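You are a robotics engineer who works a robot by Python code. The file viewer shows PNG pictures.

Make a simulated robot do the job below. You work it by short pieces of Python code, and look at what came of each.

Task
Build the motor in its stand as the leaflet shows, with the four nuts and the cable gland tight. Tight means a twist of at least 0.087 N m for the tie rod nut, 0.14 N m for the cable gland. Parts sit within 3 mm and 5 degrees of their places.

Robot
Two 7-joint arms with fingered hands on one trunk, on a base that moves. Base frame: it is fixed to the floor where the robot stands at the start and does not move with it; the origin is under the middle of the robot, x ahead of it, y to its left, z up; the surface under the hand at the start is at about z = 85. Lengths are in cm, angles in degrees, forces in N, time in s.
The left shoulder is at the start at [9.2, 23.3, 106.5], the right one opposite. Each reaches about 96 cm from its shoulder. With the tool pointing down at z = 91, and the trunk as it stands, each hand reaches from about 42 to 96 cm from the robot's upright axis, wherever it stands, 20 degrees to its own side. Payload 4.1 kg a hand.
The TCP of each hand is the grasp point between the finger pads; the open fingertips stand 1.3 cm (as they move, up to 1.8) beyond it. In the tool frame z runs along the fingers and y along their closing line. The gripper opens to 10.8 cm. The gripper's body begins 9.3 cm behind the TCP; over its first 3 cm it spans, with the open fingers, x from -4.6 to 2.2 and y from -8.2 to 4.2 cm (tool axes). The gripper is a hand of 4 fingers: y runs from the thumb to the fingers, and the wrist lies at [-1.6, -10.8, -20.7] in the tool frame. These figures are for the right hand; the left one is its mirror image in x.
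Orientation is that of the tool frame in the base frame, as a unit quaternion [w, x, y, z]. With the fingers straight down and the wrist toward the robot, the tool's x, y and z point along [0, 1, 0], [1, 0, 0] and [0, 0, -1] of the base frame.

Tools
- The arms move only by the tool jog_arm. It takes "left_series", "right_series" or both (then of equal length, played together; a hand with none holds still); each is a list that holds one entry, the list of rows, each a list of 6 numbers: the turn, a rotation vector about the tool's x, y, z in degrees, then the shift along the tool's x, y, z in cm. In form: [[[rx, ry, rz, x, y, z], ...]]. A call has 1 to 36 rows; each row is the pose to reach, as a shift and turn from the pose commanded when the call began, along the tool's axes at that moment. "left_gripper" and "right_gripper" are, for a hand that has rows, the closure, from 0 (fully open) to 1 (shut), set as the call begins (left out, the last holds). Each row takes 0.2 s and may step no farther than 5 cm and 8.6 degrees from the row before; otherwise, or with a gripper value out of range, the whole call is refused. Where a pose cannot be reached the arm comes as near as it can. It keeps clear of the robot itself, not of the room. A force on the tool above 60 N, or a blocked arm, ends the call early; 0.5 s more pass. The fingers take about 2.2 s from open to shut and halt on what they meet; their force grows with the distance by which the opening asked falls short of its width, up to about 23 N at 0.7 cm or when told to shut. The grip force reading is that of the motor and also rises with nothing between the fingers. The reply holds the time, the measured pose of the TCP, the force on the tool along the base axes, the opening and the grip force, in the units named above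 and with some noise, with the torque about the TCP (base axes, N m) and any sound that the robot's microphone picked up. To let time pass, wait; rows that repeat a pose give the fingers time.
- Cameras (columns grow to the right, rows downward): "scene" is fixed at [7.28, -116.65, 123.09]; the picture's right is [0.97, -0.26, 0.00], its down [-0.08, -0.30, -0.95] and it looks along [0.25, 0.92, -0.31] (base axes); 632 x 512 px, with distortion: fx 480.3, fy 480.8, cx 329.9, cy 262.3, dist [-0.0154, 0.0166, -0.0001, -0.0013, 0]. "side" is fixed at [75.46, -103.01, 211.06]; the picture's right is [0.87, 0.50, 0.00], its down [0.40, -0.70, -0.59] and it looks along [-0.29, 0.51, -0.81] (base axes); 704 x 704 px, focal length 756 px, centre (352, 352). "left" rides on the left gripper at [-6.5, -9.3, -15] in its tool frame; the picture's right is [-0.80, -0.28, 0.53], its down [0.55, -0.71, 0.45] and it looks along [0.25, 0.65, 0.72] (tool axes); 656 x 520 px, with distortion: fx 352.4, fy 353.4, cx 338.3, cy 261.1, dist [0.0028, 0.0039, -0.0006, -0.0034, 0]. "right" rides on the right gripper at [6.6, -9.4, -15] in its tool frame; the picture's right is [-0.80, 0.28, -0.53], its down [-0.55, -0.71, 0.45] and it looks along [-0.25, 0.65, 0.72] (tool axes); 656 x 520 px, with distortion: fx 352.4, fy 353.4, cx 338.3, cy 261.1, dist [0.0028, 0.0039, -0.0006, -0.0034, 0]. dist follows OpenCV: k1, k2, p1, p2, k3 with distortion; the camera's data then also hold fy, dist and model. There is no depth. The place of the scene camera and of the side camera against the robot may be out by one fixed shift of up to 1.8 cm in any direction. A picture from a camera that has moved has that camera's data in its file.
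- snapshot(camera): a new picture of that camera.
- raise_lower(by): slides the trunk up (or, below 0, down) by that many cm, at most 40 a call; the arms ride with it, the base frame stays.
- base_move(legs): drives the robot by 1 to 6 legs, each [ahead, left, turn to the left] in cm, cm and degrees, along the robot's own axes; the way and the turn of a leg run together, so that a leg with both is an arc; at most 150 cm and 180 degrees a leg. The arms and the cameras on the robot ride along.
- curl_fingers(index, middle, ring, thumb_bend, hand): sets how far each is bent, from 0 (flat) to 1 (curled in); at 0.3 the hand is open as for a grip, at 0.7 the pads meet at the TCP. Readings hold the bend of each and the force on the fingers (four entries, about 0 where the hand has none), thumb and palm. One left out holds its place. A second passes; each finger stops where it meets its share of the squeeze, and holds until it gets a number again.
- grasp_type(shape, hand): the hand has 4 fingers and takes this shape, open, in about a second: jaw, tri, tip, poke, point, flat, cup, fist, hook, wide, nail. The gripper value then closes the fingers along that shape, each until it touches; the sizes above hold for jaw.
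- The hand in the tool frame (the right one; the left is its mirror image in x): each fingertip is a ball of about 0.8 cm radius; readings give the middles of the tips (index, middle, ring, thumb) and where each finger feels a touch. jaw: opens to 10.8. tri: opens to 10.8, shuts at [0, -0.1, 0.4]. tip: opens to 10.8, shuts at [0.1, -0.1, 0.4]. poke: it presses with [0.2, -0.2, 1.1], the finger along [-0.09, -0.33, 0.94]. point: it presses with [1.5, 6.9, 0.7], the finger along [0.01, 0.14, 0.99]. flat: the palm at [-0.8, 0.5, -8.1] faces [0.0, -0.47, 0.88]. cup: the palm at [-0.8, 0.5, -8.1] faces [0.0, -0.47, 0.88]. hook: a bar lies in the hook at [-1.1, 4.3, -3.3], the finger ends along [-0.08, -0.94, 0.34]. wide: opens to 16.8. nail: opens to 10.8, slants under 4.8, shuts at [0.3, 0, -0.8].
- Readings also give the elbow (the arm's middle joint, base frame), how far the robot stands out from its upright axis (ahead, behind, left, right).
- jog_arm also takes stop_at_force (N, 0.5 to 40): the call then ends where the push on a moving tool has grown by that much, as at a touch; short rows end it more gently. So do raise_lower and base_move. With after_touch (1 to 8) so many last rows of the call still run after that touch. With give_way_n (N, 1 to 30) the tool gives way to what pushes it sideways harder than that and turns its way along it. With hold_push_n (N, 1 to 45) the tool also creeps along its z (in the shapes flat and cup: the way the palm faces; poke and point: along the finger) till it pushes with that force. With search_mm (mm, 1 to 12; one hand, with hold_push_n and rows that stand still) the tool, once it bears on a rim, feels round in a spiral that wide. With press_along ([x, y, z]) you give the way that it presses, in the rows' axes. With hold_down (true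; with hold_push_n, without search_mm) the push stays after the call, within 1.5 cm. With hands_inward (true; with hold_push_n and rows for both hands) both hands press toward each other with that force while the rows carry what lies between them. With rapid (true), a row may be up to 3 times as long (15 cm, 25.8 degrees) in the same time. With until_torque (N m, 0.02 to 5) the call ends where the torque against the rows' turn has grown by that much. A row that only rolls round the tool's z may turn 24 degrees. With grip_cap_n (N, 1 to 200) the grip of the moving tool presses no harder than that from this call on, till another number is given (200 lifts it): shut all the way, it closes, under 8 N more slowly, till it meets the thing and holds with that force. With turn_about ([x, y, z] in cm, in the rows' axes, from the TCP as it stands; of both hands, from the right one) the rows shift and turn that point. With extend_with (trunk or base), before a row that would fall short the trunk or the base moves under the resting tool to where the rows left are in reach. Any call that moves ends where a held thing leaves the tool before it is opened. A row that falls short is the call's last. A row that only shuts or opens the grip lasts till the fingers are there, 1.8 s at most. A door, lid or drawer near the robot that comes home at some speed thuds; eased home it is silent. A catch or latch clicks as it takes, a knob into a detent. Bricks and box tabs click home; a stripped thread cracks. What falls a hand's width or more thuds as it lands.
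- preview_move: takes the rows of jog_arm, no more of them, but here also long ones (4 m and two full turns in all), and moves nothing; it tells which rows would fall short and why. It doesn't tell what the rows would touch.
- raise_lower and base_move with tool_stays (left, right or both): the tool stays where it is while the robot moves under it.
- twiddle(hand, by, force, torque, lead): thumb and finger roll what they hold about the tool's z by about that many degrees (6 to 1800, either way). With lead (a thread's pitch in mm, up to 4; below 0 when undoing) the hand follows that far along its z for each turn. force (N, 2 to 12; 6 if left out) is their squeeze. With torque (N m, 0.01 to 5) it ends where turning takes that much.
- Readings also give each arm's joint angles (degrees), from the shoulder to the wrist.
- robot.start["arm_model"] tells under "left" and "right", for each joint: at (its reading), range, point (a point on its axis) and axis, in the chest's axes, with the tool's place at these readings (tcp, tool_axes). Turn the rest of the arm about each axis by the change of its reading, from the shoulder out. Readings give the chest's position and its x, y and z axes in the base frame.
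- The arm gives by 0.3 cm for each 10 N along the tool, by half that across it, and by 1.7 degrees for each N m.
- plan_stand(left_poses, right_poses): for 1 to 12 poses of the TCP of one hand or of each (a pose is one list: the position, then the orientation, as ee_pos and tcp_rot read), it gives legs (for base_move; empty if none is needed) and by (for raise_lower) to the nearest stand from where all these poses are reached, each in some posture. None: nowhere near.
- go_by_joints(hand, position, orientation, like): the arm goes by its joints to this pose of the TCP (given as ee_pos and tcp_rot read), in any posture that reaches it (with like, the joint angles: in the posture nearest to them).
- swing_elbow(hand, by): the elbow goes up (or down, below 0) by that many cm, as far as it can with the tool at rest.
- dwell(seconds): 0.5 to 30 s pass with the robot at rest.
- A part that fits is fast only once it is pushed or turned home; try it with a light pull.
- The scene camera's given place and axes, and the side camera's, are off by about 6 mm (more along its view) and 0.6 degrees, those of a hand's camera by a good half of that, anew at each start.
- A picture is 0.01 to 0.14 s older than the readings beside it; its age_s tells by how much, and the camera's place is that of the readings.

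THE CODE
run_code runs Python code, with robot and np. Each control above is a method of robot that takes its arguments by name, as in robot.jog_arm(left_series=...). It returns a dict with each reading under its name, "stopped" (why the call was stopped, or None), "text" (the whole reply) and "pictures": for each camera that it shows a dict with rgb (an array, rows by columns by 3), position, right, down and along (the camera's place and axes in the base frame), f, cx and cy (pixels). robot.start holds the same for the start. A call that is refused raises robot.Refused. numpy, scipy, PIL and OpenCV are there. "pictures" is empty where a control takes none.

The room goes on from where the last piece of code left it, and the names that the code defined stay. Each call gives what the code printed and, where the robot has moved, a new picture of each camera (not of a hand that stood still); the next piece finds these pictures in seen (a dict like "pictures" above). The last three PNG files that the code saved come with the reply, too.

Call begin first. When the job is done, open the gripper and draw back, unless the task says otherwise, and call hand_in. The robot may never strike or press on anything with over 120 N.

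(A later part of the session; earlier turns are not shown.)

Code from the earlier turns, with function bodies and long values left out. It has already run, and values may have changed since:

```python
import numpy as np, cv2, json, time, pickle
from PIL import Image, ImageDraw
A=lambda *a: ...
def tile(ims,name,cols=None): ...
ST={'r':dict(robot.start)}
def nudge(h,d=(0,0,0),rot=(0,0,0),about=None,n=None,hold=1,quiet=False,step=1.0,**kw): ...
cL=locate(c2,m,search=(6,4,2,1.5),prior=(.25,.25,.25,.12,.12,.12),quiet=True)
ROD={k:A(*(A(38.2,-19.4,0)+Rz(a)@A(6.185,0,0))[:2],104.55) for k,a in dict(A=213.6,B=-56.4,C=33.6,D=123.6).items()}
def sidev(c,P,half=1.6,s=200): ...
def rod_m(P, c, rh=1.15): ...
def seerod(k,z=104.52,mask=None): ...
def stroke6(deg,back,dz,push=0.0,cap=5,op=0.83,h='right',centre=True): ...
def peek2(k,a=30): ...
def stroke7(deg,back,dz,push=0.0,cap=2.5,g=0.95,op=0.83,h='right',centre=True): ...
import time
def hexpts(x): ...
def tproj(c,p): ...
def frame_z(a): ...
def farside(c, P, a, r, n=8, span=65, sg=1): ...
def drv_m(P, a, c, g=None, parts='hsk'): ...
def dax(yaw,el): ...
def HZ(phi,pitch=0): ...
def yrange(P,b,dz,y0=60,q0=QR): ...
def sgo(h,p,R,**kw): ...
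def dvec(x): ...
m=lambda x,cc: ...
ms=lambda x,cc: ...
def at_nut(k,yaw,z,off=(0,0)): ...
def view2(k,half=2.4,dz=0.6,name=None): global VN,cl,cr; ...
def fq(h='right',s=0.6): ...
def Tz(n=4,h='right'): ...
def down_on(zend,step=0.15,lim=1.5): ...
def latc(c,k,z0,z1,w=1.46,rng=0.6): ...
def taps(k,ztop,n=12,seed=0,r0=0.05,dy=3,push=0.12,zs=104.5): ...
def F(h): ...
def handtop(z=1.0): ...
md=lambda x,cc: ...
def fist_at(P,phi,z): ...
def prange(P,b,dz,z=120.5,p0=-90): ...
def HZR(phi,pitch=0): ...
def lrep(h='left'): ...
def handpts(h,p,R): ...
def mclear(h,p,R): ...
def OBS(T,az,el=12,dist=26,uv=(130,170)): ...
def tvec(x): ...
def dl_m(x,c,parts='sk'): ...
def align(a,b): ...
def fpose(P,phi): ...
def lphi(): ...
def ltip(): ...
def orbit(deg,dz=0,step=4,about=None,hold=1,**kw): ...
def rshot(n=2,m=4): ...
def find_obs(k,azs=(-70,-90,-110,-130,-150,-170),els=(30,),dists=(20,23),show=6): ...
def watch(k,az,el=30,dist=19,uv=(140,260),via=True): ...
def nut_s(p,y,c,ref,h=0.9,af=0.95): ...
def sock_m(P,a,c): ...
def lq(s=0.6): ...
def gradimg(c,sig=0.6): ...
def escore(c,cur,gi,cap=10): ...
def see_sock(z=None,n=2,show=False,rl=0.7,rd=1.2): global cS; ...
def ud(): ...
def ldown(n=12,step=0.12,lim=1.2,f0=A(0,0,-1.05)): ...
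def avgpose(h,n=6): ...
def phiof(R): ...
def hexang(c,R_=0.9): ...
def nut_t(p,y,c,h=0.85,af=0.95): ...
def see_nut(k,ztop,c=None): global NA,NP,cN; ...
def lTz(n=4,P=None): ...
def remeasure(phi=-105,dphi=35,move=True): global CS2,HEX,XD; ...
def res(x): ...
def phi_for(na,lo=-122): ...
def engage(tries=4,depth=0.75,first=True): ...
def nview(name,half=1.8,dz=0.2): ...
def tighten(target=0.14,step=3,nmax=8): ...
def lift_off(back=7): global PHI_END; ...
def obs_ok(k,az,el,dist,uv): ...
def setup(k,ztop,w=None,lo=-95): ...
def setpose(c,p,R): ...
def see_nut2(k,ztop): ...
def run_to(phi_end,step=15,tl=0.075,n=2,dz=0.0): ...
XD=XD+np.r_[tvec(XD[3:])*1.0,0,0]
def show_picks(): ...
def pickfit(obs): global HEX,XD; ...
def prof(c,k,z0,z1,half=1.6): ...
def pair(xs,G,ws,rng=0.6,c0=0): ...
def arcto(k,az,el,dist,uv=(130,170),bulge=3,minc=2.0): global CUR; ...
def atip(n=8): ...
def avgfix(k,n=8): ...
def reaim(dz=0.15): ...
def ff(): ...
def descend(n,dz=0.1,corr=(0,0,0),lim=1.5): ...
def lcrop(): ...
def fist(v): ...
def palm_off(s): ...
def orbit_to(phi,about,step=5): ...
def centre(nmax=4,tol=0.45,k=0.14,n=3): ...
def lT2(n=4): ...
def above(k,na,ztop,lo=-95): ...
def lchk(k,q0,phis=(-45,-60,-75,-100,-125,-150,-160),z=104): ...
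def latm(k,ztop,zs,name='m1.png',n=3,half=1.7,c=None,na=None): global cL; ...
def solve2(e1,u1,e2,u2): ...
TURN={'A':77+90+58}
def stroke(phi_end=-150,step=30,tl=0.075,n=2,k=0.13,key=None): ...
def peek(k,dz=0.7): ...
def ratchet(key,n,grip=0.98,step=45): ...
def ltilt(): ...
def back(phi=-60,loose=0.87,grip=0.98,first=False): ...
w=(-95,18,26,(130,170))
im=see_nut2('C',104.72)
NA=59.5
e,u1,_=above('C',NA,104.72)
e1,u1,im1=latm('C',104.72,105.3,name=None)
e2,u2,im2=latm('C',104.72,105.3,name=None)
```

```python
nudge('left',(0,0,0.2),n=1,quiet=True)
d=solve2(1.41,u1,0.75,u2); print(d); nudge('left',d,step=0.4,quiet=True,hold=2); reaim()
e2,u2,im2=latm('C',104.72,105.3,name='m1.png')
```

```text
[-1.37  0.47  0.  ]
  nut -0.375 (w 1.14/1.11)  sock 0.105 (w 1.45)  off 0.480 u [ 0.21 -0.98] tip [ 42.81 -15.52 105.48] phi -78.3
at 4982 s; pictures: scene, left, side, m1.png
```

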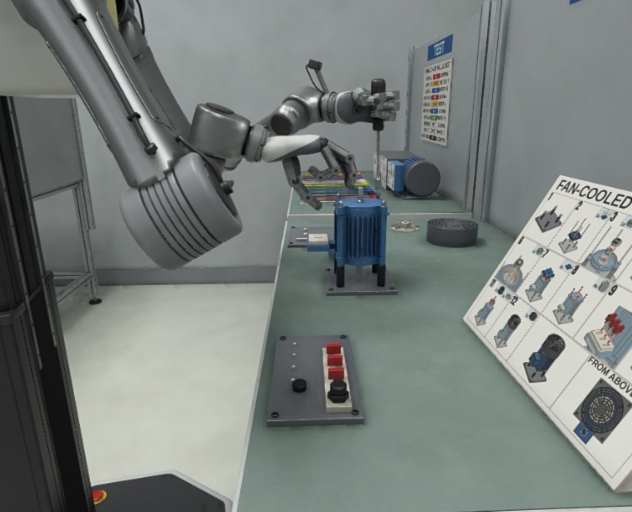

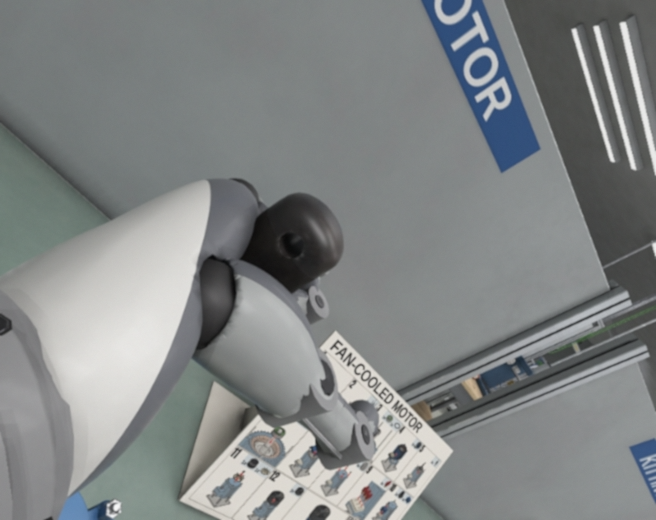

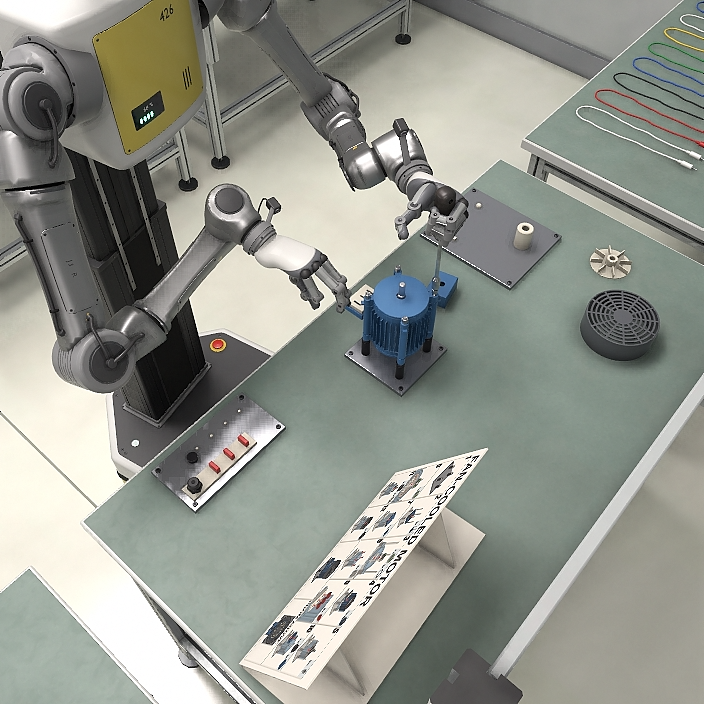

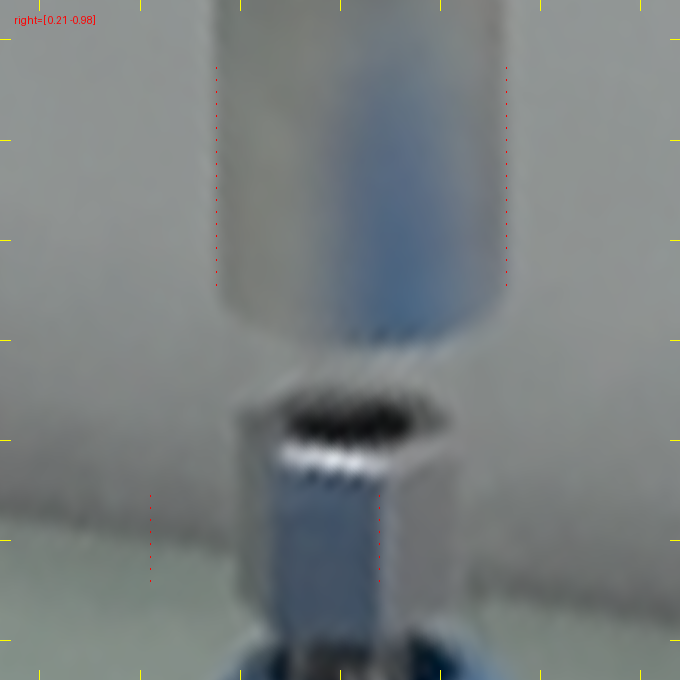

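```python
def latm(k,ztop,zs,name='m1.png',n=3,half=1.7,c=None,na=None):
    global cL
    cL=c=rshot(n) if c is None else c; na=NA if na is None else na
    xs,G,u,d=prof(c,k,ztop-0.75,ztop-0.3,half=2.4); az=np.degrees(np.arctan2(-d[1],-d[0])); cs_=np.arange(-.4,.4,.005); best=(0,)
    for da in np.arange(-5,5.1,1):
        an=(na+da+30+60*np.arange(6)-az+180)%360-180; x=0.568*np.sin(np.radians(an)); e=list(x[np.abs(an)<60])+[x.min(),x.max()]; e=sorted(set(np.round(e,3)))
        S=sum(np.interp(cs_+v,xs,G) for v in e)/len(e)
        if S.max()>best[0]: best=(S.max(),cs_[S.argmax()],da,e)
    cn=best[1]
    xs,G,u,d=prof(c,k,zs+0.2,zs+1.3,half=2.4); cc=np.arange(-1.5,1.5,.005); b2=(0,)
    for w in np.arange(1.42,1.53,0.01):
        S=np.interp(cc-w/2,xs,G)*np.interp(cc+w/2,xs,G)
        if S.max()>b2[0]: b2=(S.max(),cc[S.argmax()],w)
    cs,ws=b2[1:]
    s=200; zc=ztop+0.5; im=sidev(c,A(ROD[k][0],ROD[k][1],zc),half,s); dr=ImageDraw.Draw(im)
    for X,z0,z1 in ((cn+A(best[3]),ztop-0.75,ztop-0.3),((cs-ws/2,cs+ws/2),zs+0.2,zs+1.3)):
        for x in X:
            for z in np.arange(z0,z1,0.06): dr.point([((x+half)*s,(zc+half-z)*s),((x+half)*s,(zc+half-z)*s+1)],fill=(255,0,0))
    if name: im.save(name); time.sleep(0.3)
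    print('  nut %.3f (flats %.1f)  sock %.3f (w %.2f)  off %.3f'%(cn,na+best[2],cs,ws,cs-cn),'u',u[:2].round(2),'tip',ltip().round(2),'phi %.1f'%lphi()); return (cs-cn),u,im
nudge('left',solve2(0,u1,0.065,u2)+A(0,0,-0.1),n=1,quiet=True,hold=1); reaim(); e2,u2,im2=latm('C',104.72,105.2,name=None)
arcto('C',-95,18,26); reaim()
e1,u1,im1=latm('C',104.72,105.2,name=None); tile([im1,im2],'m1.png'); time.sleep(0.3); print(ltilt())
```

```text
nut 0.050 (flats 57.5)  sock 0.065 (w 1.45)  off 0.015 u [ 0.21 -0.98] tip [ 42.79 -15.45 105.36] phi -78.3
  clear [5.5, 6.6, 7.3, 7.6, 7.9] driver [17.0, 17.2, 16.6, 15.3, 13.6]
  q [48.6, 37.5, -67.4, 63.0, -19.6, 30.4, 75.5] [17.69, -64.05, 124.72] 
  nut 0.165 (flats 54.5)  sock 0.180 (w 1.48)  off 0.015 u [ 1.   -0.08] tip [ 42.81 -15.52 105.48] phi -78.2
[-0.  -0.1]
at 4992 s; pictures: scene, right, side, m1.png
```

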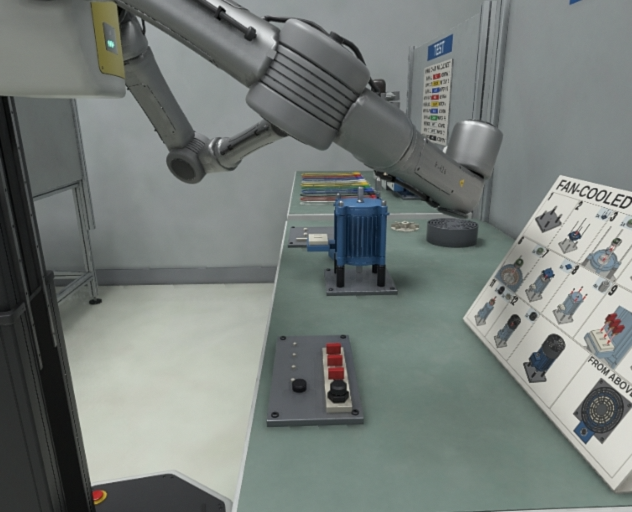

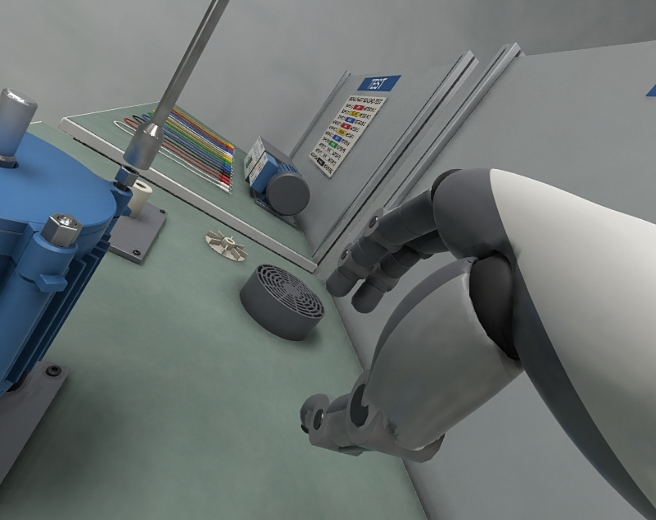

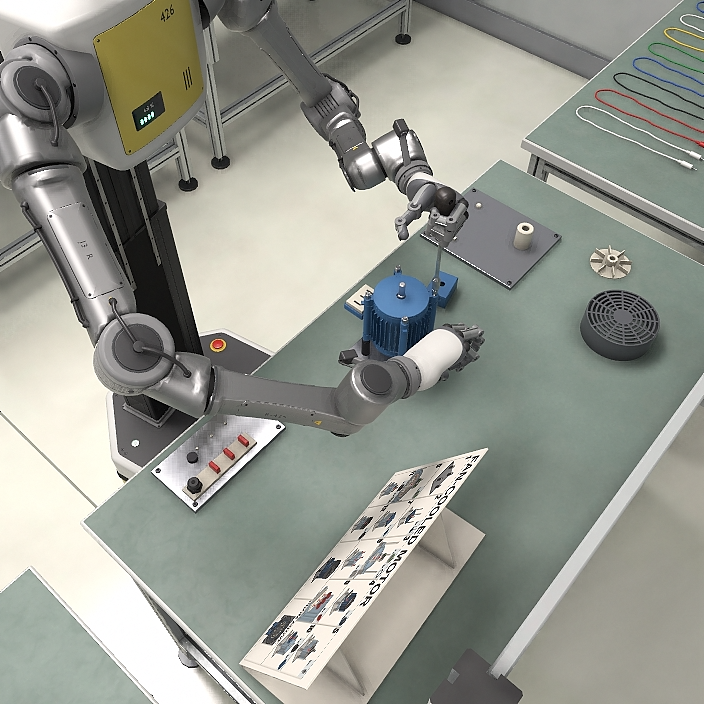

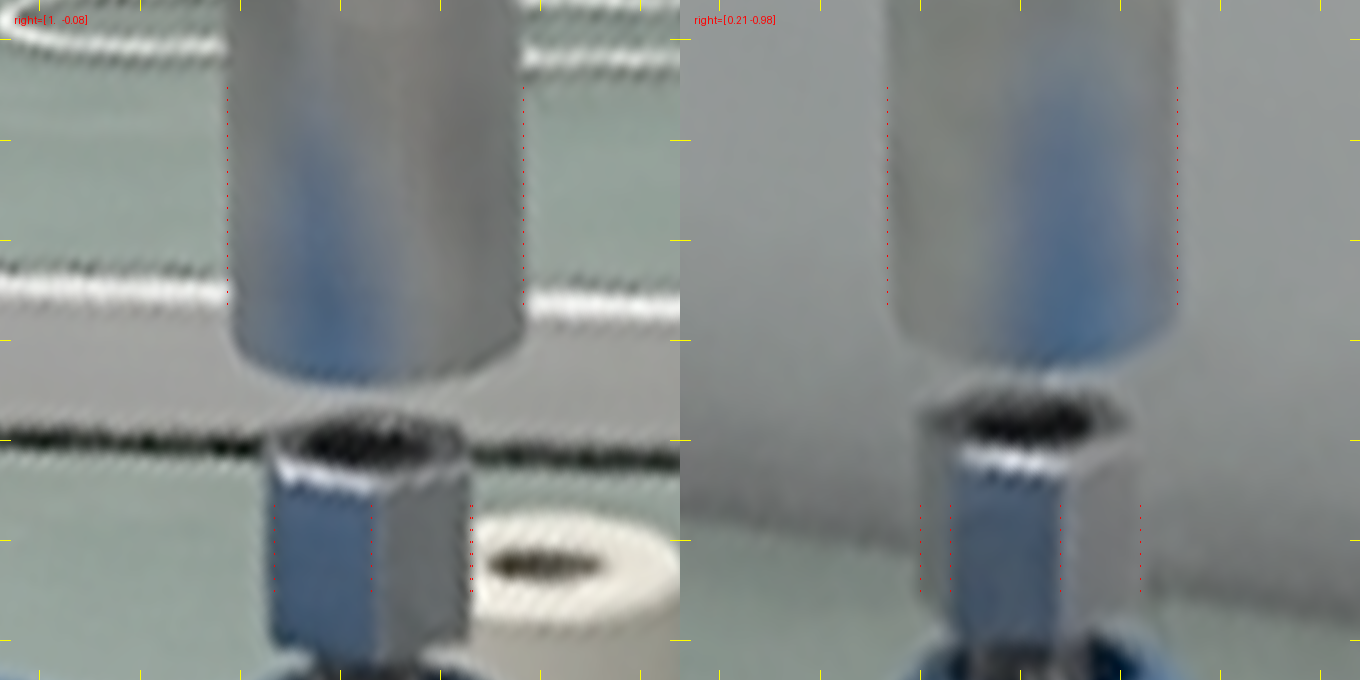

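```python
ok=descend(1,0.3,corr=solve2(0.045,u1,0.02,u2)); e1,u1,im1=latm('C',104.72,104.9,name='m1.png')
```

```text
tip [ 42.85 -15.47 105.14] phi -78.4 F [ 0.43 -0.25 -1.05] ff [10.7, 11.3, 14.1, 0.0, 0.0, 25.8] 
  nut 0.155 (flats 54.5)  sock 0.110 (w 1.48)  off -0.045 u [ 1.   -0.08] tip [ 42.85 -15.47 105.13] phi -78.4
at 4994 s; pictures: scene, side, m1.png
```

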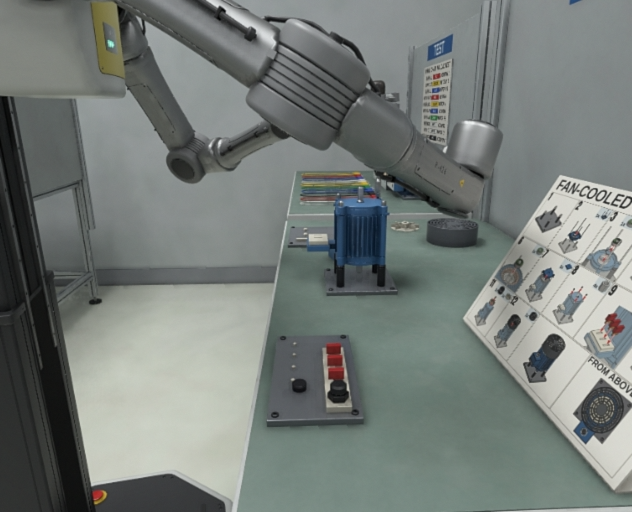

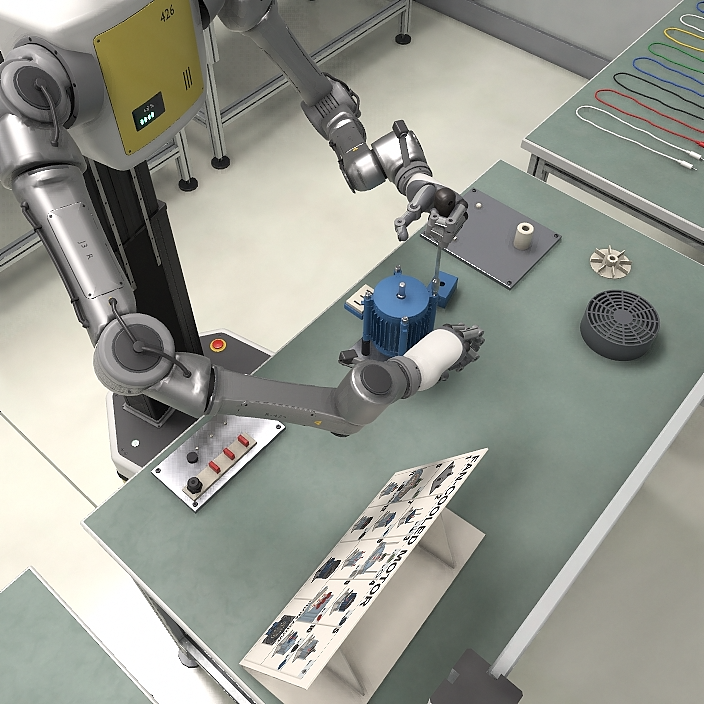

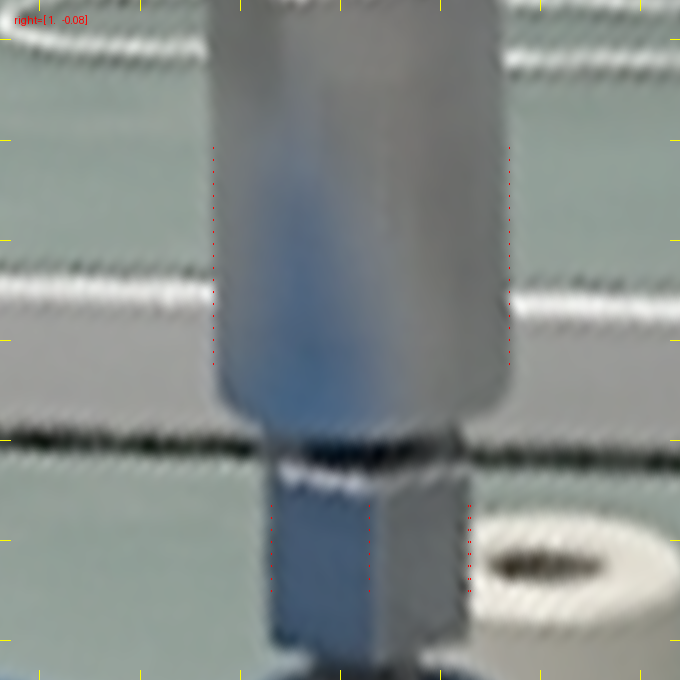

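```python
ok=descend(9,0.1,corr=0.015*u1); sidev(rshot(3),ROD['C']+A(0,0,-0.2),1.7,200).save('m1.png'); time.sleep(0.3)
```

```text
tip [ 42.77 -15.61 105.11] phi -78.4 F [ 0.03  0.22 -1.29] ff [10.7, 11.4, 14.1, 0.0, 0.0, 25.8] 
   tip [ 42.85 -15.51 105.  ] phi -78.4 F [-0.24 -0.33 -1.21] ff [10.7, 11.4, 14.1, 0.0, 0.0, 25.8] 
   tip [ 42.8  -15.43 104.7 ] phi -78.4 F [ 0.21 -0.3  -1.18] ff [10.7, 11.4, 14.1, 0.0, 0.0, 25.9] 
   tip [ 42.8  -15.43 104.69] phi -78.4 F [ 0.36 -0.04 -0.83] ff [10.6, 11.4, 14.2, 0.0, 0.0, 25.9] 
   tip [ 42.75 -15.37 104.7 ] phi -78.3 F [-0.18 -0.14 -1.23] ff [10.8, 11.4, 14.0, 0.0, 0.0, 25.8] 
   tip [ 42.63 -15.44 104.44] phi -78.2 F [-0.01  0.24 -0.98] ff [10.9, 11.4, 14.0, 0.1, 0.0, 25.8] 
   tip [ 42.71 -15.56 104.4 ] phi -78.3 F [-0.11  0.33 -0.82] ff [10.9, 11.4, 13.9, 0.0, 0.0, 25.8] 
   tip [ 42.63 -15.46 104.38] phi -78.3 F [ 0.08 -0.04 -1.14] ff [10.7, 11.3, 14.1, 0.0, 0.1, 25.8] 
   tip [ 42.62 -15.46 104.32] phi -78.3 F [ 0.34  0.04 -1.28] ff [10.8, 11.3, 13.9, 0.1, 0.1, 25.8]
at 5006 s; pictures: scene, left, side, m1.png
```

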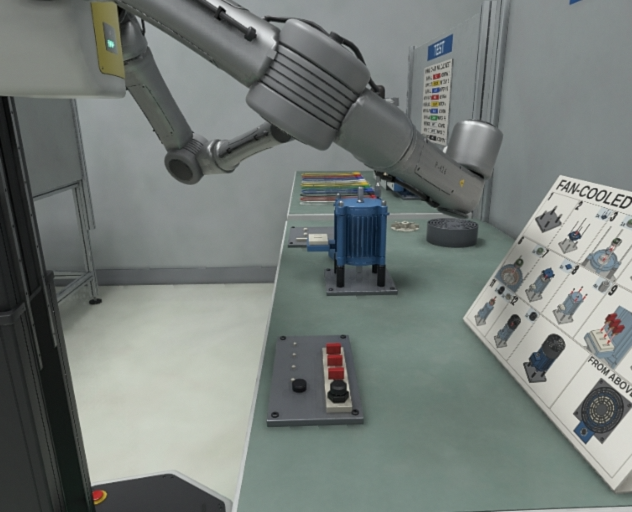

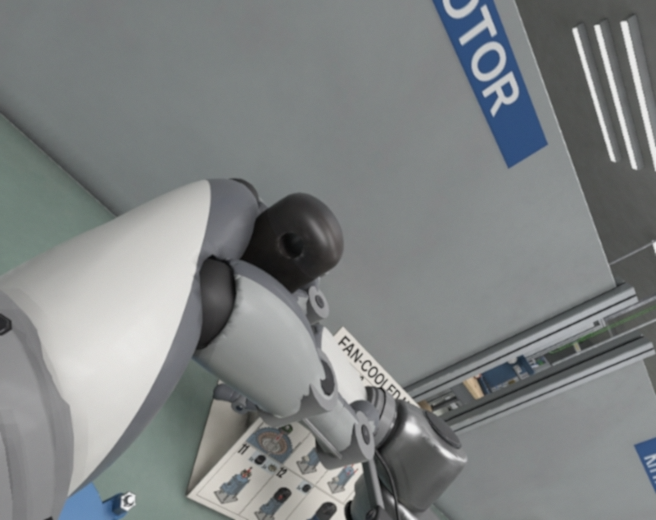

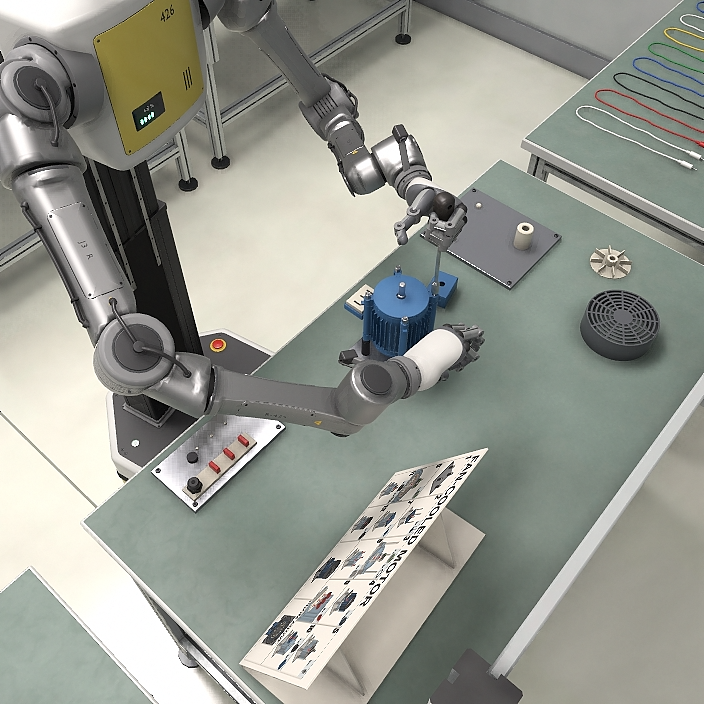

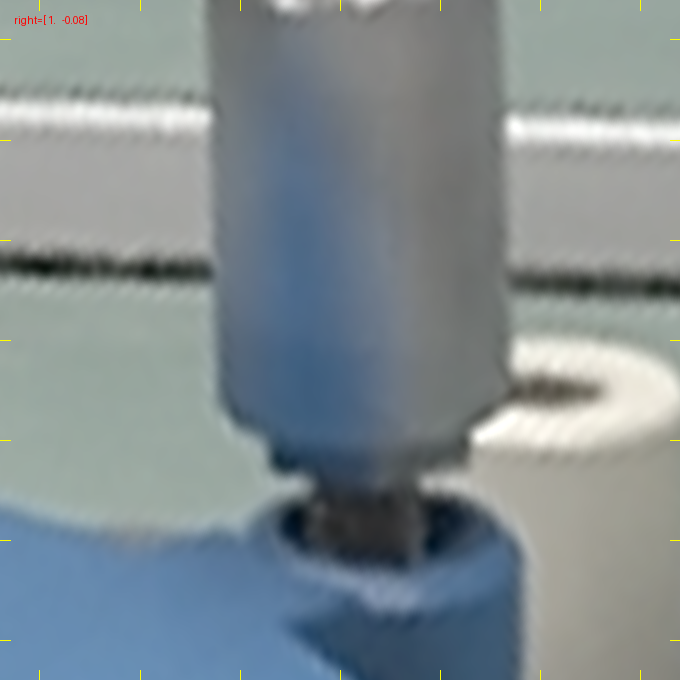

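```python
p,R=avgpose('left',3); fistp=XD[:3]+tvec(XD[3:])*XD[0]; t=XD[:3]+R.T@A(0.49,-0.18,0); hd=fistp-t
XD=np.r_[t,np.degrees(np.arctan(hd[1]/t[0])),np.degrees(np.arctan(hd[2]/t[0]))]; print(XD.round(2),ltip().round(2),ltilt())
AX=A(43.2,-15.62,103.72)
descend(3,0.15); TURN['C']=0
t=ratchet('C',2,step=30); tile([lcrop(),sidev(rshot(2),ROD['C']+A(0,0,-0.2),1.7,160)],'m2.png'); time.sleep(0.3)
```

```text
[18.36  1.57 -7.53 -4.24  0.17] [ 43.11 -15.64 104.33] [-1.5  0.4]
   tip [ 43.13 -15.73 104.29] phi -78.3 F [-0.27  0.86 -0.8 ] ff [10.7, 11.4, 14.0, 0.0, 0.1, 25.9] 
   tip [ 43.24 -15.62 103.96] phi -78.3 F [ 0.07 -0.15 -1.08] ff [10.7, 11.4, 14.1, 0.0, 0.1, 25.9] 
   tip [ 43.21 -15.65 103.83] phi -78.2 F [-0.32  0.23 -0.9 ] ff [10.7, 11.3, 14.0, 0.1, 0.1, 26.1] 
   tip [ 43.43 -15.7  103.58] phi -60.0 F [0.27 0.09 0.07] ff [6.7, 7.7, 12.8, 0.0, 0.1, 18.0] 
   tilt [-0.6  0.2]
   phi -90.1 tip [ 43.35 -15.82 103.57] Tz 0.022 Txy [-0.01  0.02] F [ 0.8 -0.1 -0. ] ff [6.7, 7.6, 13.5, 0.0, 0.0, 17.2] 
   phi -119.9 tip [ 43.48 -16.03 103.5 ] Tz 0.005 Txy [-0.06  0.01] F [0.4 0.  0.1] ff [6.8, 7.3, 12.2, 0.0, 0.1, 15.0] 
   phi -150.1 tip [ 43.35 -15.87 103.69] Tz -0.007 Txy [-0.07  0.09] F [ 0.3 -0.4  0.2] ff [7.0, 7.2, 12.8, 0.1, 0.0, 14.9] 
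   tip [ 43.21 -15.59 103.69] phi -60.1 F [-0.38 -0.01  0.25] ff [7.1, 6.7, 8.7, 0.1, 0.0, 17.7] 
   tilt [0.  0.3]
   phi -90.3 tip [ 43.12 -15.54 103.72] Tz 0.004 Txy [-0.01  0.05] F [ 0.3 -0.3  0.3] ff [6.7, 6.4, 9.1, 0.0, 0.0, 16.7] 
   phi -120.1 tip [ 43.33 -15.58 103.68] Tz 0.007 Txy [-0.12  0.07] F [ 0.5  0.6 -0.3] ff [6.7, 6.0, 8.8, 0.0, 0.0, 15.8] 
   phi -150.2 tip [ 43.54 -15.6  103.76] Tz 0.023 Txy [-0.01  0.05] F [0.7 0.  0.1] ff [6.7, 5.9, 8.9, 0.1, 0.1, 15.5] 
0 {'A': np.float64(1393.7080392528073), 'C': np.float64(180.1284350097088)} [75.0, 43.2, -111.2, 72.3, 20.2, 74.7, 139.3] [-18.6, -23.14, 143.2]
at 5051 s; pictures: scene, left, side, m2.png
```

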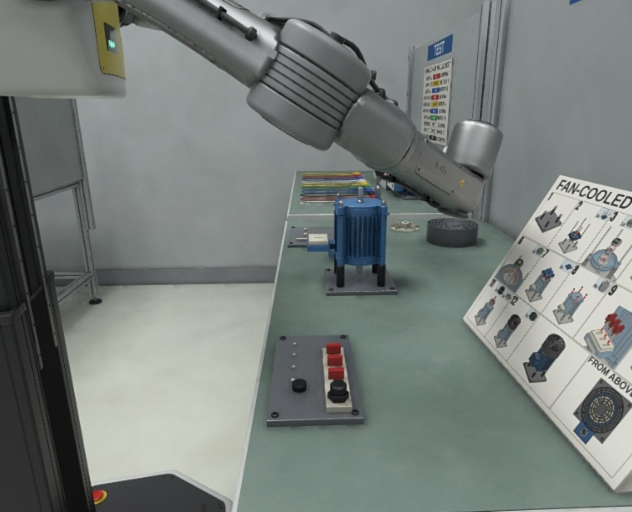

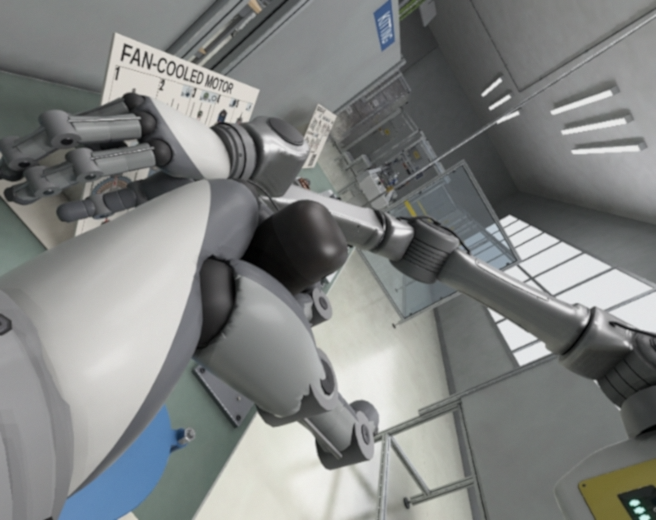

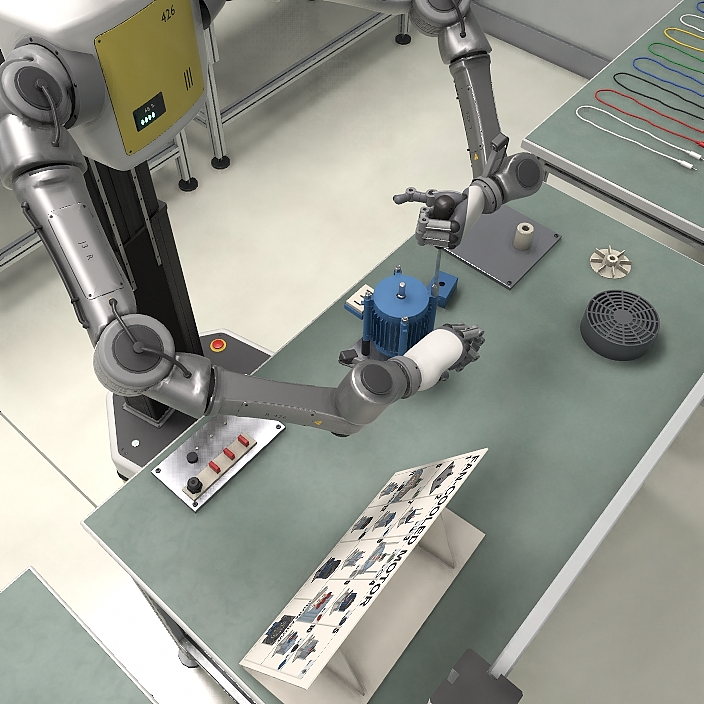

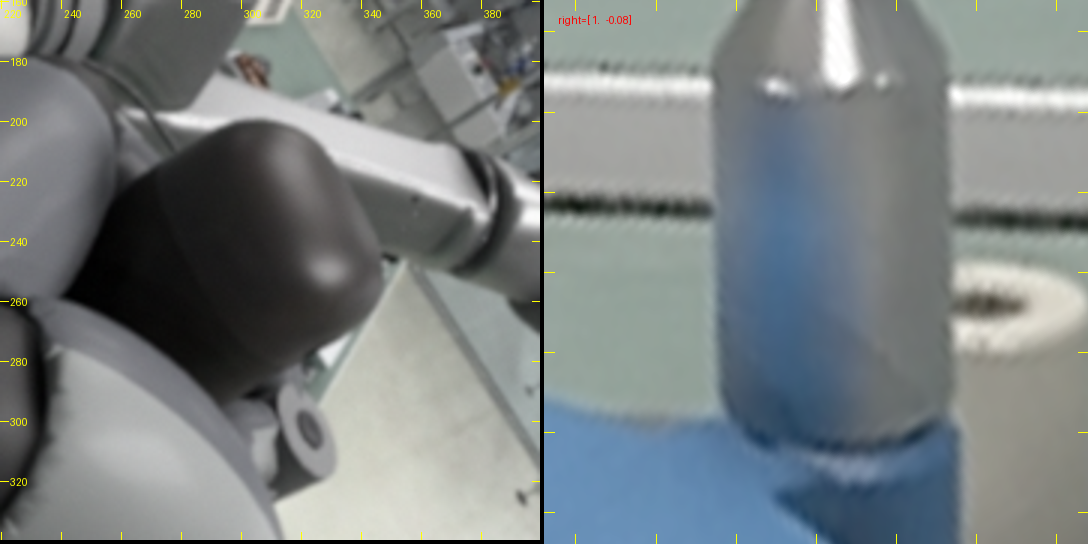

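```python
AX=A(43.25,-15.62,103.7)
t=ratchet('C',5,step=45)
if t==0:
    peek('C',0.6).save('m2.png'); time.sleep(0.3)
```

```text
tip [ 43.35 -15.56 103.74] phi -60.0 F [ 0.04 -0.78  0.29] ff [8.8, 6.6, 6.2, 0.1, 0.0, 21.8] 
   tilt [-0.3  0.6]
   phi -105.1 tip [ 43.48 -15.55 103.74] Tz -0.023 Txy [ 0.   -0.06] F [-0.2 -0.7  0.2] ff [7.7, 5.9, 6.8, 0.1, 0.0, 19.6] 
   phi -150.0 tip [ 43.44 -15.75 103.7 ] Tz 0.009 Txy [0.03 0.  ] F [ 0.6 -0.2  0.1] ff [7.2, 5.6, 6.2, 0.0, 0.0, 18.8] 
   tip [ 43.41 -15.69 103.76] phi -60.0 F [-0.69  0.14  0.12] ff [7.1, 7.3, 8.9, 0.0, 0.0, 18.9] 
   tilt [-0.3  0.4]
   phi -105.2 tip [ 43.46 -15.62 103.66] Tz 0.021 Txy [-0.01  0.01] F [ 0.7 -0.2 -0.1] ff [11.0, 8.2, 5.1, 0.1, 0.1, 19.2] 
   phi -150.1 tip [ 43.54 -15.59 103.68] Tz 0.030 Txy [0.05 0.03] F [ 0.6 -0.9 -0. ] ff [10.9, 8.1, 5.5, 0.1, 0.1, 18.8] 
   tip [ 43.14 -15.66 103.6 ] phi -59.9 F [-0.17 -0.29  0.23] ff [8.5, 3.6, 8.1, 0.1, 0.1, 18.7] 
   tilt [0.3 0.4]
   phi -105.1 tip [ 43.12 -15.52 103.59] Tz 0.009 Txy [-0.07  0.02] F [ 0.4  0.1 -0.1] ff [8.1, 3.3, 8.0, 0.0, 0.1, 17.5] 
   phi -150.3 tip [ 43.33 -15.73 103.72] Tz 0.011 Txy [-0.03  0.08] F [ 0.6 -0.   0. ] ff [7.6, 3.0, 7.9, 0.0, 0.1, 16.5] 
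   tip [ 43.27 -15.46 103.8 ] phi -59.9 F [-0.03 -0.38 -0.42] ff [6.7, 7.5, 8.6, 0.0, 0.0, 20.3] 
   tilt [-0.3  0.1]
   phi -104.9 tip [ 43.51 -15.52 103.72] Tz 0.032 Txy [0.02 0.04] F [ 0.1 -0.4  2.5] ff [7.0, 7.3, 8.7, 0.1, 0.0, 20.3] 
   phi -149.8 tip [ 43.47 -15.53 103.69] Tz -0.012 Txy [-0.04 -0.02] F [0.3 0.  0.1] ff [11.6, 9.0, 5.1, 0.0, 0.1, 22.9] 
   tip [ 43.41 -15.53 103.76] phi -59.9 F [ 0.15 -0.08  0.12] ff [8.0, 3.2, 10.0, 0.1, 0.0, 19.6] 
   tilt [-0.3 -0.1]
   phi -105.0 tip [ 43.46 -15.7  103.66] Tz -0.010 Txy [-0.01 -0.01] F [ 0.5 -0.2  0.3] ff [7.7, 2.8, 9.5, 0.0, 0.0, 17.8] 
   phi -150.4 tip [ 43.59 -15.75 103.83] Tz 0.019 Txy [-0.03  0.07] F [ 0.8 -0.2 -0.2] ff [6.9, 2.8, 10.4, 0.0, 0.0, 16.8] 
0 {'A': np.float64(1393.7080392528073), 'C': np.float64(631.0074343606162)} [74.3, 42.8, -110.0, 70.9, 19.4, 75.7, 140.4] [-18.6, -23.14, 143.21]
   tip [ 43.63 -15.68 104.32] phi -150.4 F [ 1.22 -0.74 -1.11] ff [8.7, 8.4, 13.0, 0.1, 0.0, 25.4]
at 5146 s; pictures: scene, left, side, m2.png
```

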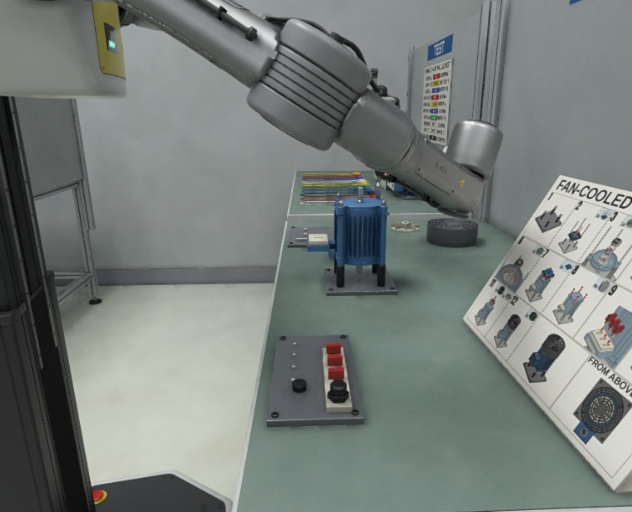

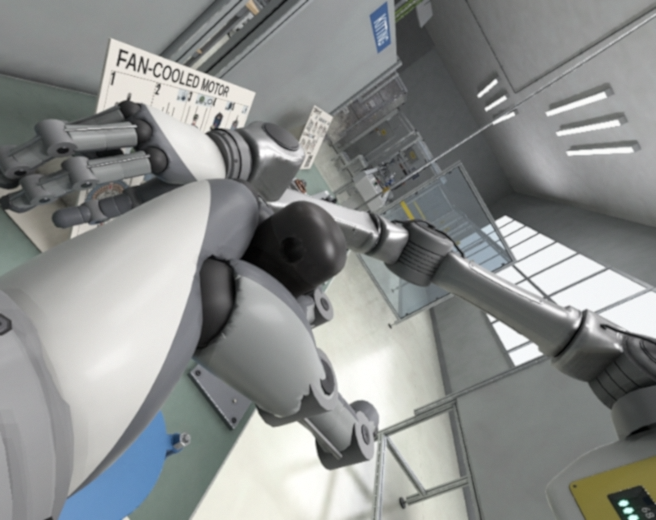

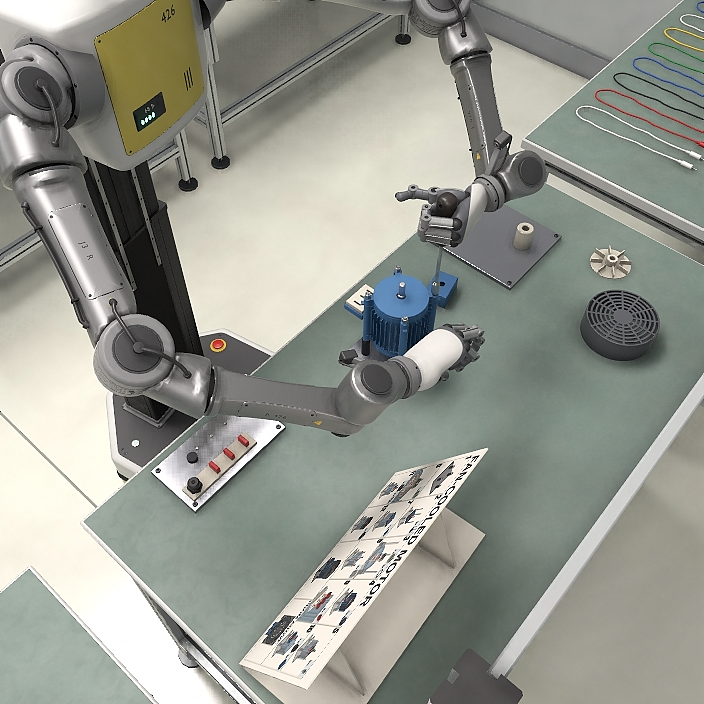

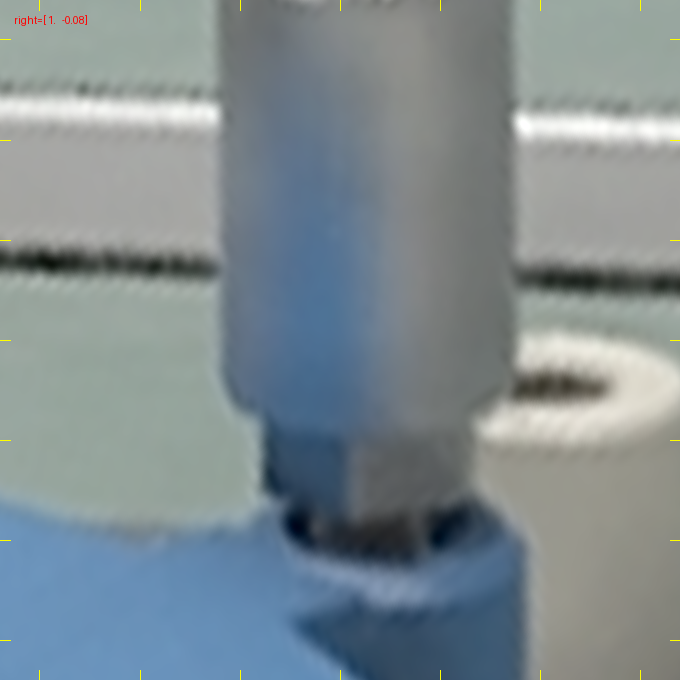

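```python
nudge('left',(0.1,-0.05,-0.55),step=0.2,quiet=True); lq()
t=ratchet('C',6,step=45)
if t==0: t=ratchet('C',4,step=15)
```

```text
tip [ 43.54 -15.74 103.73] phi -150.5 F [ 0.61 -0.13 -0.87] ff [8.3, 8.2, 13.3, 0.0, 0.0, 25.3] 
   tip [ 43.13 -15.81 103.64] phi -59.7 F [ 0.31 -0.18 -0.05] ff [7.0, 6.2, 10.8, 0.1, 0.1, 17.3] 
   tilt [0.2 0.3]
   phi -104.7 tip [ 43.16 -15.75 103.6 ] Tz 0.031 Txy [-0.04  0.04] F [0.5 0.1 0.1] ff [6.8, 5.6, 10.8, 0.0, 0.1, 15.3] 
   phi -149.8 tip [ 43.25 -15.8  103.66] Tz -0.026 Txy [-0.08  0.14] F [0.4 0.  0. ] ff [6.8, 5.4, 10.3, 0.0, 0.1, 14.1] 
   tip [ 43.51 -15.67 103.8 ] phi -59.9 F [ 0.1  -0.58 -0.16] ff [8.6, 3.2, 7.5, 0.0, 0.0, 18.8] 
   tilt [-0.2 -0.1]
   phi -105.1 tip [ 43.34 -15.65 103.81] Tz 0.026 Txy [0.02 0.03] F [ 0.4 -0.4  0.2] ff [8.3, 2.8, 7.3, 0.0, 0.0, 17.4] 
   phi -149.9 tip [ 43.45 -15.64 103.79] Tz 0.036 Txy [ 0.02 -0.  ] F [ 0.2 -0.3 -0. ] ff [7.4, 2.5, 7.7, 0.1, 0.0, 16.3] 
   tip [ 43.25 -15.58 103.8 ] phi -59.9 F [ 0.09 -0.13 -0.32] ff [5.9, 8.7, 8.1, 0.1, 0.0, 17.6] 
   tilt [ 0.  -0.1]
   phi -105.2 tip [ 43.43 -15.5  103.66] Tz -0.024 Txy [-0.03 -0.08] F [-0.4  0.2 -0.1] ff [6.1, 8.4, 8.4, 0.0, 0.0, 17.5] 
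   phi -149.8 tip [ 43.43 -15.56 103.54] Tz -0.021 Txy [ 0.01 -0.05] F [ 0.1 -0.1 -0.1] ff [6.7, 8.3, 9.1, 0.0, 0.0, 17.2] 
   tip [ 43.22 -15.57 103.79] phi -59.9 F [-0.09 -0.77  0.47] ff [6.5, 5.7, 8.1, 0.0, 0.0, 17.7] 
   tilt [-0.   0.2]
   phi -105.1 tip [ 43.31 -15.61 103.91] Tz -0.014 Txy [-0.08  0.01] F [ 0.1 -0.1 -0.2] ff [6.2, 5.0, 9.6, 0.0, 0.0, 14.1] 
   phi -150.2 tip [ 43.42 -15.55 103.78] Tz -0.002 Txy [-0.07  0.1 ] F [ 0.8 -0.2  0.1] ff [6.4, 4.6, 10.0, 0.1, 0.0, 12.5] 
   tip [ 43.22 -15.56 103.72] phi -60.0 F [ 0.41 -0.08  0.26] ff [9.4, 8.8, 6.4, 0.0, 0.1, 19.0] 
   tilt [-0.3 -0.1]
   phi -104.9 tip [ 43.39 -15.67 103.71] Tz 0.023 Txy [-0.09  0.07] F [ 1.2  0.2 -0. ] ff [9.6, 8.6, 9.7, 0.0, 0.1, 20.5] 
   phi -150.0 tip [ 43.5  -15.81 103.64] Tz 0.014 Txy [-0.02  0.05] F [ 0.5 -0.3  0.2] ff [9.2, 8.5, 9.8, 0.0, 0.0, 20.3] 
   tip [ 43.09 -15.84 103.66] phi -59.7 F [-0.33 -0.87 -0.15] ff [2.2, 8.5, 7.2, 0.1, 0.0, 16.6] 
   tilt [0.1 0.3]
   phi -104.5 tip [ 43.03 -15.72 103.71] Tz 0.008 Txy [-0.13  0.05] F [-0.1  0.1  0. ] ff [2.2, 8.1, 7.1, 0.0, 0.1, 15.5] 
   phi -149.5 tip [ 43.04 -15.71 103.68] Tz 0.051 Txy [0.04 0.02] F [ 0.5 -0.  -0.1] ff [2.3, 7.9, 6.8, 0.0, 0.0, 14.6] 
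0 {'A': np.float64(1393.7080392528073), 'C': np.float64(1170.9923999756593)} [74.3, 43.6, -109.8, 73.0, 19.5, 73.5, 140.4] [-18.8, -23.16, 143.03]
   tip [ 43.28 -15.6  103.73] phi -60.0 F [-0.24 -0.13  0.48] ff [9.8, 6.8, 7.2, 0.1, 0.0, 22.2] 
   tilt [0.2 0.1]
   phi -75.1 tip [ 43.35 -15.46 103.66] Tz 0.001 Txy [-0.07  0.01] F [ 0.2 -0.2  2.6] ff [9.4, 6.6, 7.6, 0.0, 0.0, 21.8] 
   phi -90.2 tip [ 43.33 -15.48 103.69] Tz -0.009 Txy [ 0.01 -0.05] F [-0.2 -0.4  0.6] ff [9.3, 6.4, 7.4, 0.0, 0.0, 21.0] 
   phi -105.1 tip [ 43.24 -15.76 103.63] Tz 0.014 Txy [-0.03  0.04] F [0.6 0.  0. ] ff [9.5, 6.1, 7.3, 0.1, 0.0, 20.4] 
   phi -120.3 tip [ 43.44 -15.92 103.74] Tz 0.003 Txy [ 0.03 -0.02] F [ 0.2 -0.  -0. ] ff [8.9, 6.0, 7.0, 0.0, 0.0, 19.8] 
   phi -135.3 tip [ 43.4  -15.69 103.7 ] Tz 0.004 Txy [ 0.04 -0.02] F [ 0.1 -0.3 -0.2] ff [9.0, 5.8, 7.0, 0.0, 0.1, 19.5] 
   phi -149.8 tip [ 43.47 -15.81 103.67] Tz 0.046 Txy [0.07 0.02] F [ 0.3 -0.5  0.3] ff [8.6, 5.9, 7.0, 0.1, 0.1, 19.1] 
   tip [ 43.18 -15.56 103.54] phi -59.7 F [-0.59 -0.93  0.2 ] ff [8.0, 5.0, 8.1, 0.0, 0.0, 19.3] 
   tilt [ 0.1 -0. ]
   phi -74.5 tip [ 43.35 -15.62 103.66] Tz 0.005 Txy [-0.    0.03] F [-0.6 -0.4  0.9] ff [8.0, 4.8, 7.9, 0.0, 0.0, 19.1] 
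   phi -89.5 tip [ 43.08 -15.5  103.5 ] Tz 0.018 Txy [-0.06  0.01] F [-0.2  0.6 -0.3] ff [8.6, 4.5, 7.1, 0.0, 0.1, 19.1] 
   phi -104.6 tip [ 43.11 -15.64 103.65] Tz 0.032 Txy [0.   0.06] F [0.  0.1 0.2] ff [7.8, 4.5, 7.4, 0.1, 0.1, 18.0] 
   phi -119.5 tip [ 43.12 -15.4  103.7 ] Tz -0.024 Txy [-0.12  0.01] F [0.  0.5 0.1] ff [8.2, 4.4, 7.1, 0.0, 0.0, 18.0] 
   phi -134.8 tip [ 43.22 -15.37 103.56] Tz 0.024 Txy [-0.04  0.07] F [0.6 0.4 0. ] ff [8.4, 4.3, 7.0, 0.0, 0.0, 18.0] 
   phi -149.6 tip [ 43.32 -15.52 103.58] Tz 0.058 Txy [0.06 0.01] F [ 0.5 -0.1 -0.1] ff [8.5, 4.4, 7.0, 0.1, 0.0, 17.8] 
   tip [ 43.23 -15.49 103.65] phi -60.3 F [ 0.23 -0.19  0.02] ff [7.5, 8.1, 9.5, 0.1, 0.1, 20.1] 
   tilt [ 0.1 -0.1]
   phi -75.3 tip [ 43.34 -15.54 103.7 ] Tz -0.001 Txy [ 0.06 -0.02] F [ 0.1 -0.5 -0.1] ff [7.6, 8.0, 10.1, 0.0, 0.0, 20.0] 
   phi -90.4 tip [ 43.29 -15.53 103.66] Tz 0.005 Txy [-0.04  0.03] F [ 0.6 -0.2  0.4] ff [7.5, 7.7, 10.5, 0.0, 0.0, 19.6] 
   phi -104.9 tip [ 43.29 -15.53 103.62] Tz 0.022 Txy [ 0.02 -0.  ] F [ 0.8 -0.3  1. ] ff [7.3, 7.4, 10.5, 0.0, 0.0, 18.5] 
   phi -120.3 tip [ 43.58 -15.64 103.75] Tz -0.009 Txy [-0.01  0.  ] F [ 0.4 -0.  -0. ] ff [7.2, 7.4, 9.7, 0.0, 0.0, 18.4] 
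   phi -135.3 tip [ 43.48 -15.67 103.73] Tz 0.009 Txy [-0.04 -0.  ] F [ 0.6 -0.1  0.2] ff [7.4, 7.3, 9.5, 0.0, 0.1, 18.5] 
   phi -150.1 tip [ 43.61 -15.63 103.71] Tz 0.026 Txy [-0.03  0.01] F [ 0.3 -0.2  0.2] ff [6.9, 7.2, 9.8, 0.0, 0.0, 18.5] 
   tip [ 43.17 -15.78 103.58] phi -59.9 F [ 0.18 -0.74  0.01] ff [7.2, 8.1, 7.9, 0.0, 0.1, 20.7] 
   tilt [-0.1  0.3]
   phi -74.7 tip [ 43.25 -15.6  103.66] Tz 0.056 Txy [-0.02  0.06] F [ 0.3 -0.2 -0.2] ff [6.9, 7.8, 7.6, 0.0, 0.0, 19.8] 
   phi -89.9 tip [ 43.35 -15.41 103.6 ] Tz 0.009 Txy [0.01 0.04] F [-0.  -0.6 -0.2] ff [6.6, 7.6, 7.8, 0.0, 0.0, 18.9] 
   phi -104.7 tip [ 43.29 -15.49 103.59] Tz 0.094 Txy [-0.03  0.1 ] F [ 0.6  0.  -0.2] ff [6.5, 7.4, 7.4, 0.0, 0.1, 18.3] 
   phi -104.7 z 103.60  Tz 0.098 Txy [-0.02  0.17] F [ 0.9  0.1 -0.1] ff [6.4, 7.3, 7.5, 0.0, 0.0, 18.3] 
   phi -104.7 z 103.65  Tz 0.070 Txy [-0.1   0.09] F [0.3 0.3 0.2] ff [6.3, 7.3, 7.7, 0.1, 0.0, 18.2] 
   phi -119.7 tip [ 43.34 -15.72 103.6 ] Tz 0.154 Txy [-0.02  0.2 ] F [0.9 0.2 0. ] ff [6.3, 7.3, 7.4, 0.0, 0.0, 18.3] 
   phi -119.7 z 103.60  Tz 0.112 Txy [-0.15  0.15] F [0.9 0.8 0.2] ff [6.3, 7.4, 7.1, 0.0, 0.1, 18.0] 
   phi -119.7 z 103.61  Tz 0.028 Txy [-0.   -0.01] F [-0.2 -0.1  0.1] ff [5.8, 2.3, 0.3, 0.0, 0.0, 6.6] 
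   phi -134.7 tip [ 43.49 -15.47 103.62] Tz 0.005 Txy [-0.01  0.08] F [0.4 0.3 0.2] ff [13.8, 6.5, 1.7, 0.0, 0.1, 9.1] 
   phi -149.7 tip [ 43.59 -15.46 103.58] Tz 0.079 Txy [-0.13 -0.04] F [-0.5  0.8 -0.2] ff [13.6, 5.9, 1.9, 0.1, 0.1, 8.1] 
   phi -149.7 z 103.58  Tz 0.099 Txy [-0.07 -0.01] F [ 0.   0.6 -0.1] ff [13.5, 5.9, 2.0, 0.0, 0.0, 8.1] 
   phi -149.7 z 103.50  Tz 0.069 Txy [-0.06 -0.1 ] F [-0.6  0.6  0.1] ff [13.6, 6.0, 2.0, 0.0, 0.0, 8.0] 
   phi -149.8 z 103.64  Tz 0.053 Txy [-0.03  0.06] F [0.2 0.2 0.3] ff [13.8, 5.9, 2.0, 0.0, 0.1, 8.1] 
0 {'A': np.float64(1393.7080392528073), 'C': np.float64(1530.407609025915)} [73.0, 43.4, -107.8, 71.0, 17.6, 74.7, 141.7] [-18.75, -23.14, 143.07]
at 5372 s; pictures: scene, left, side
```

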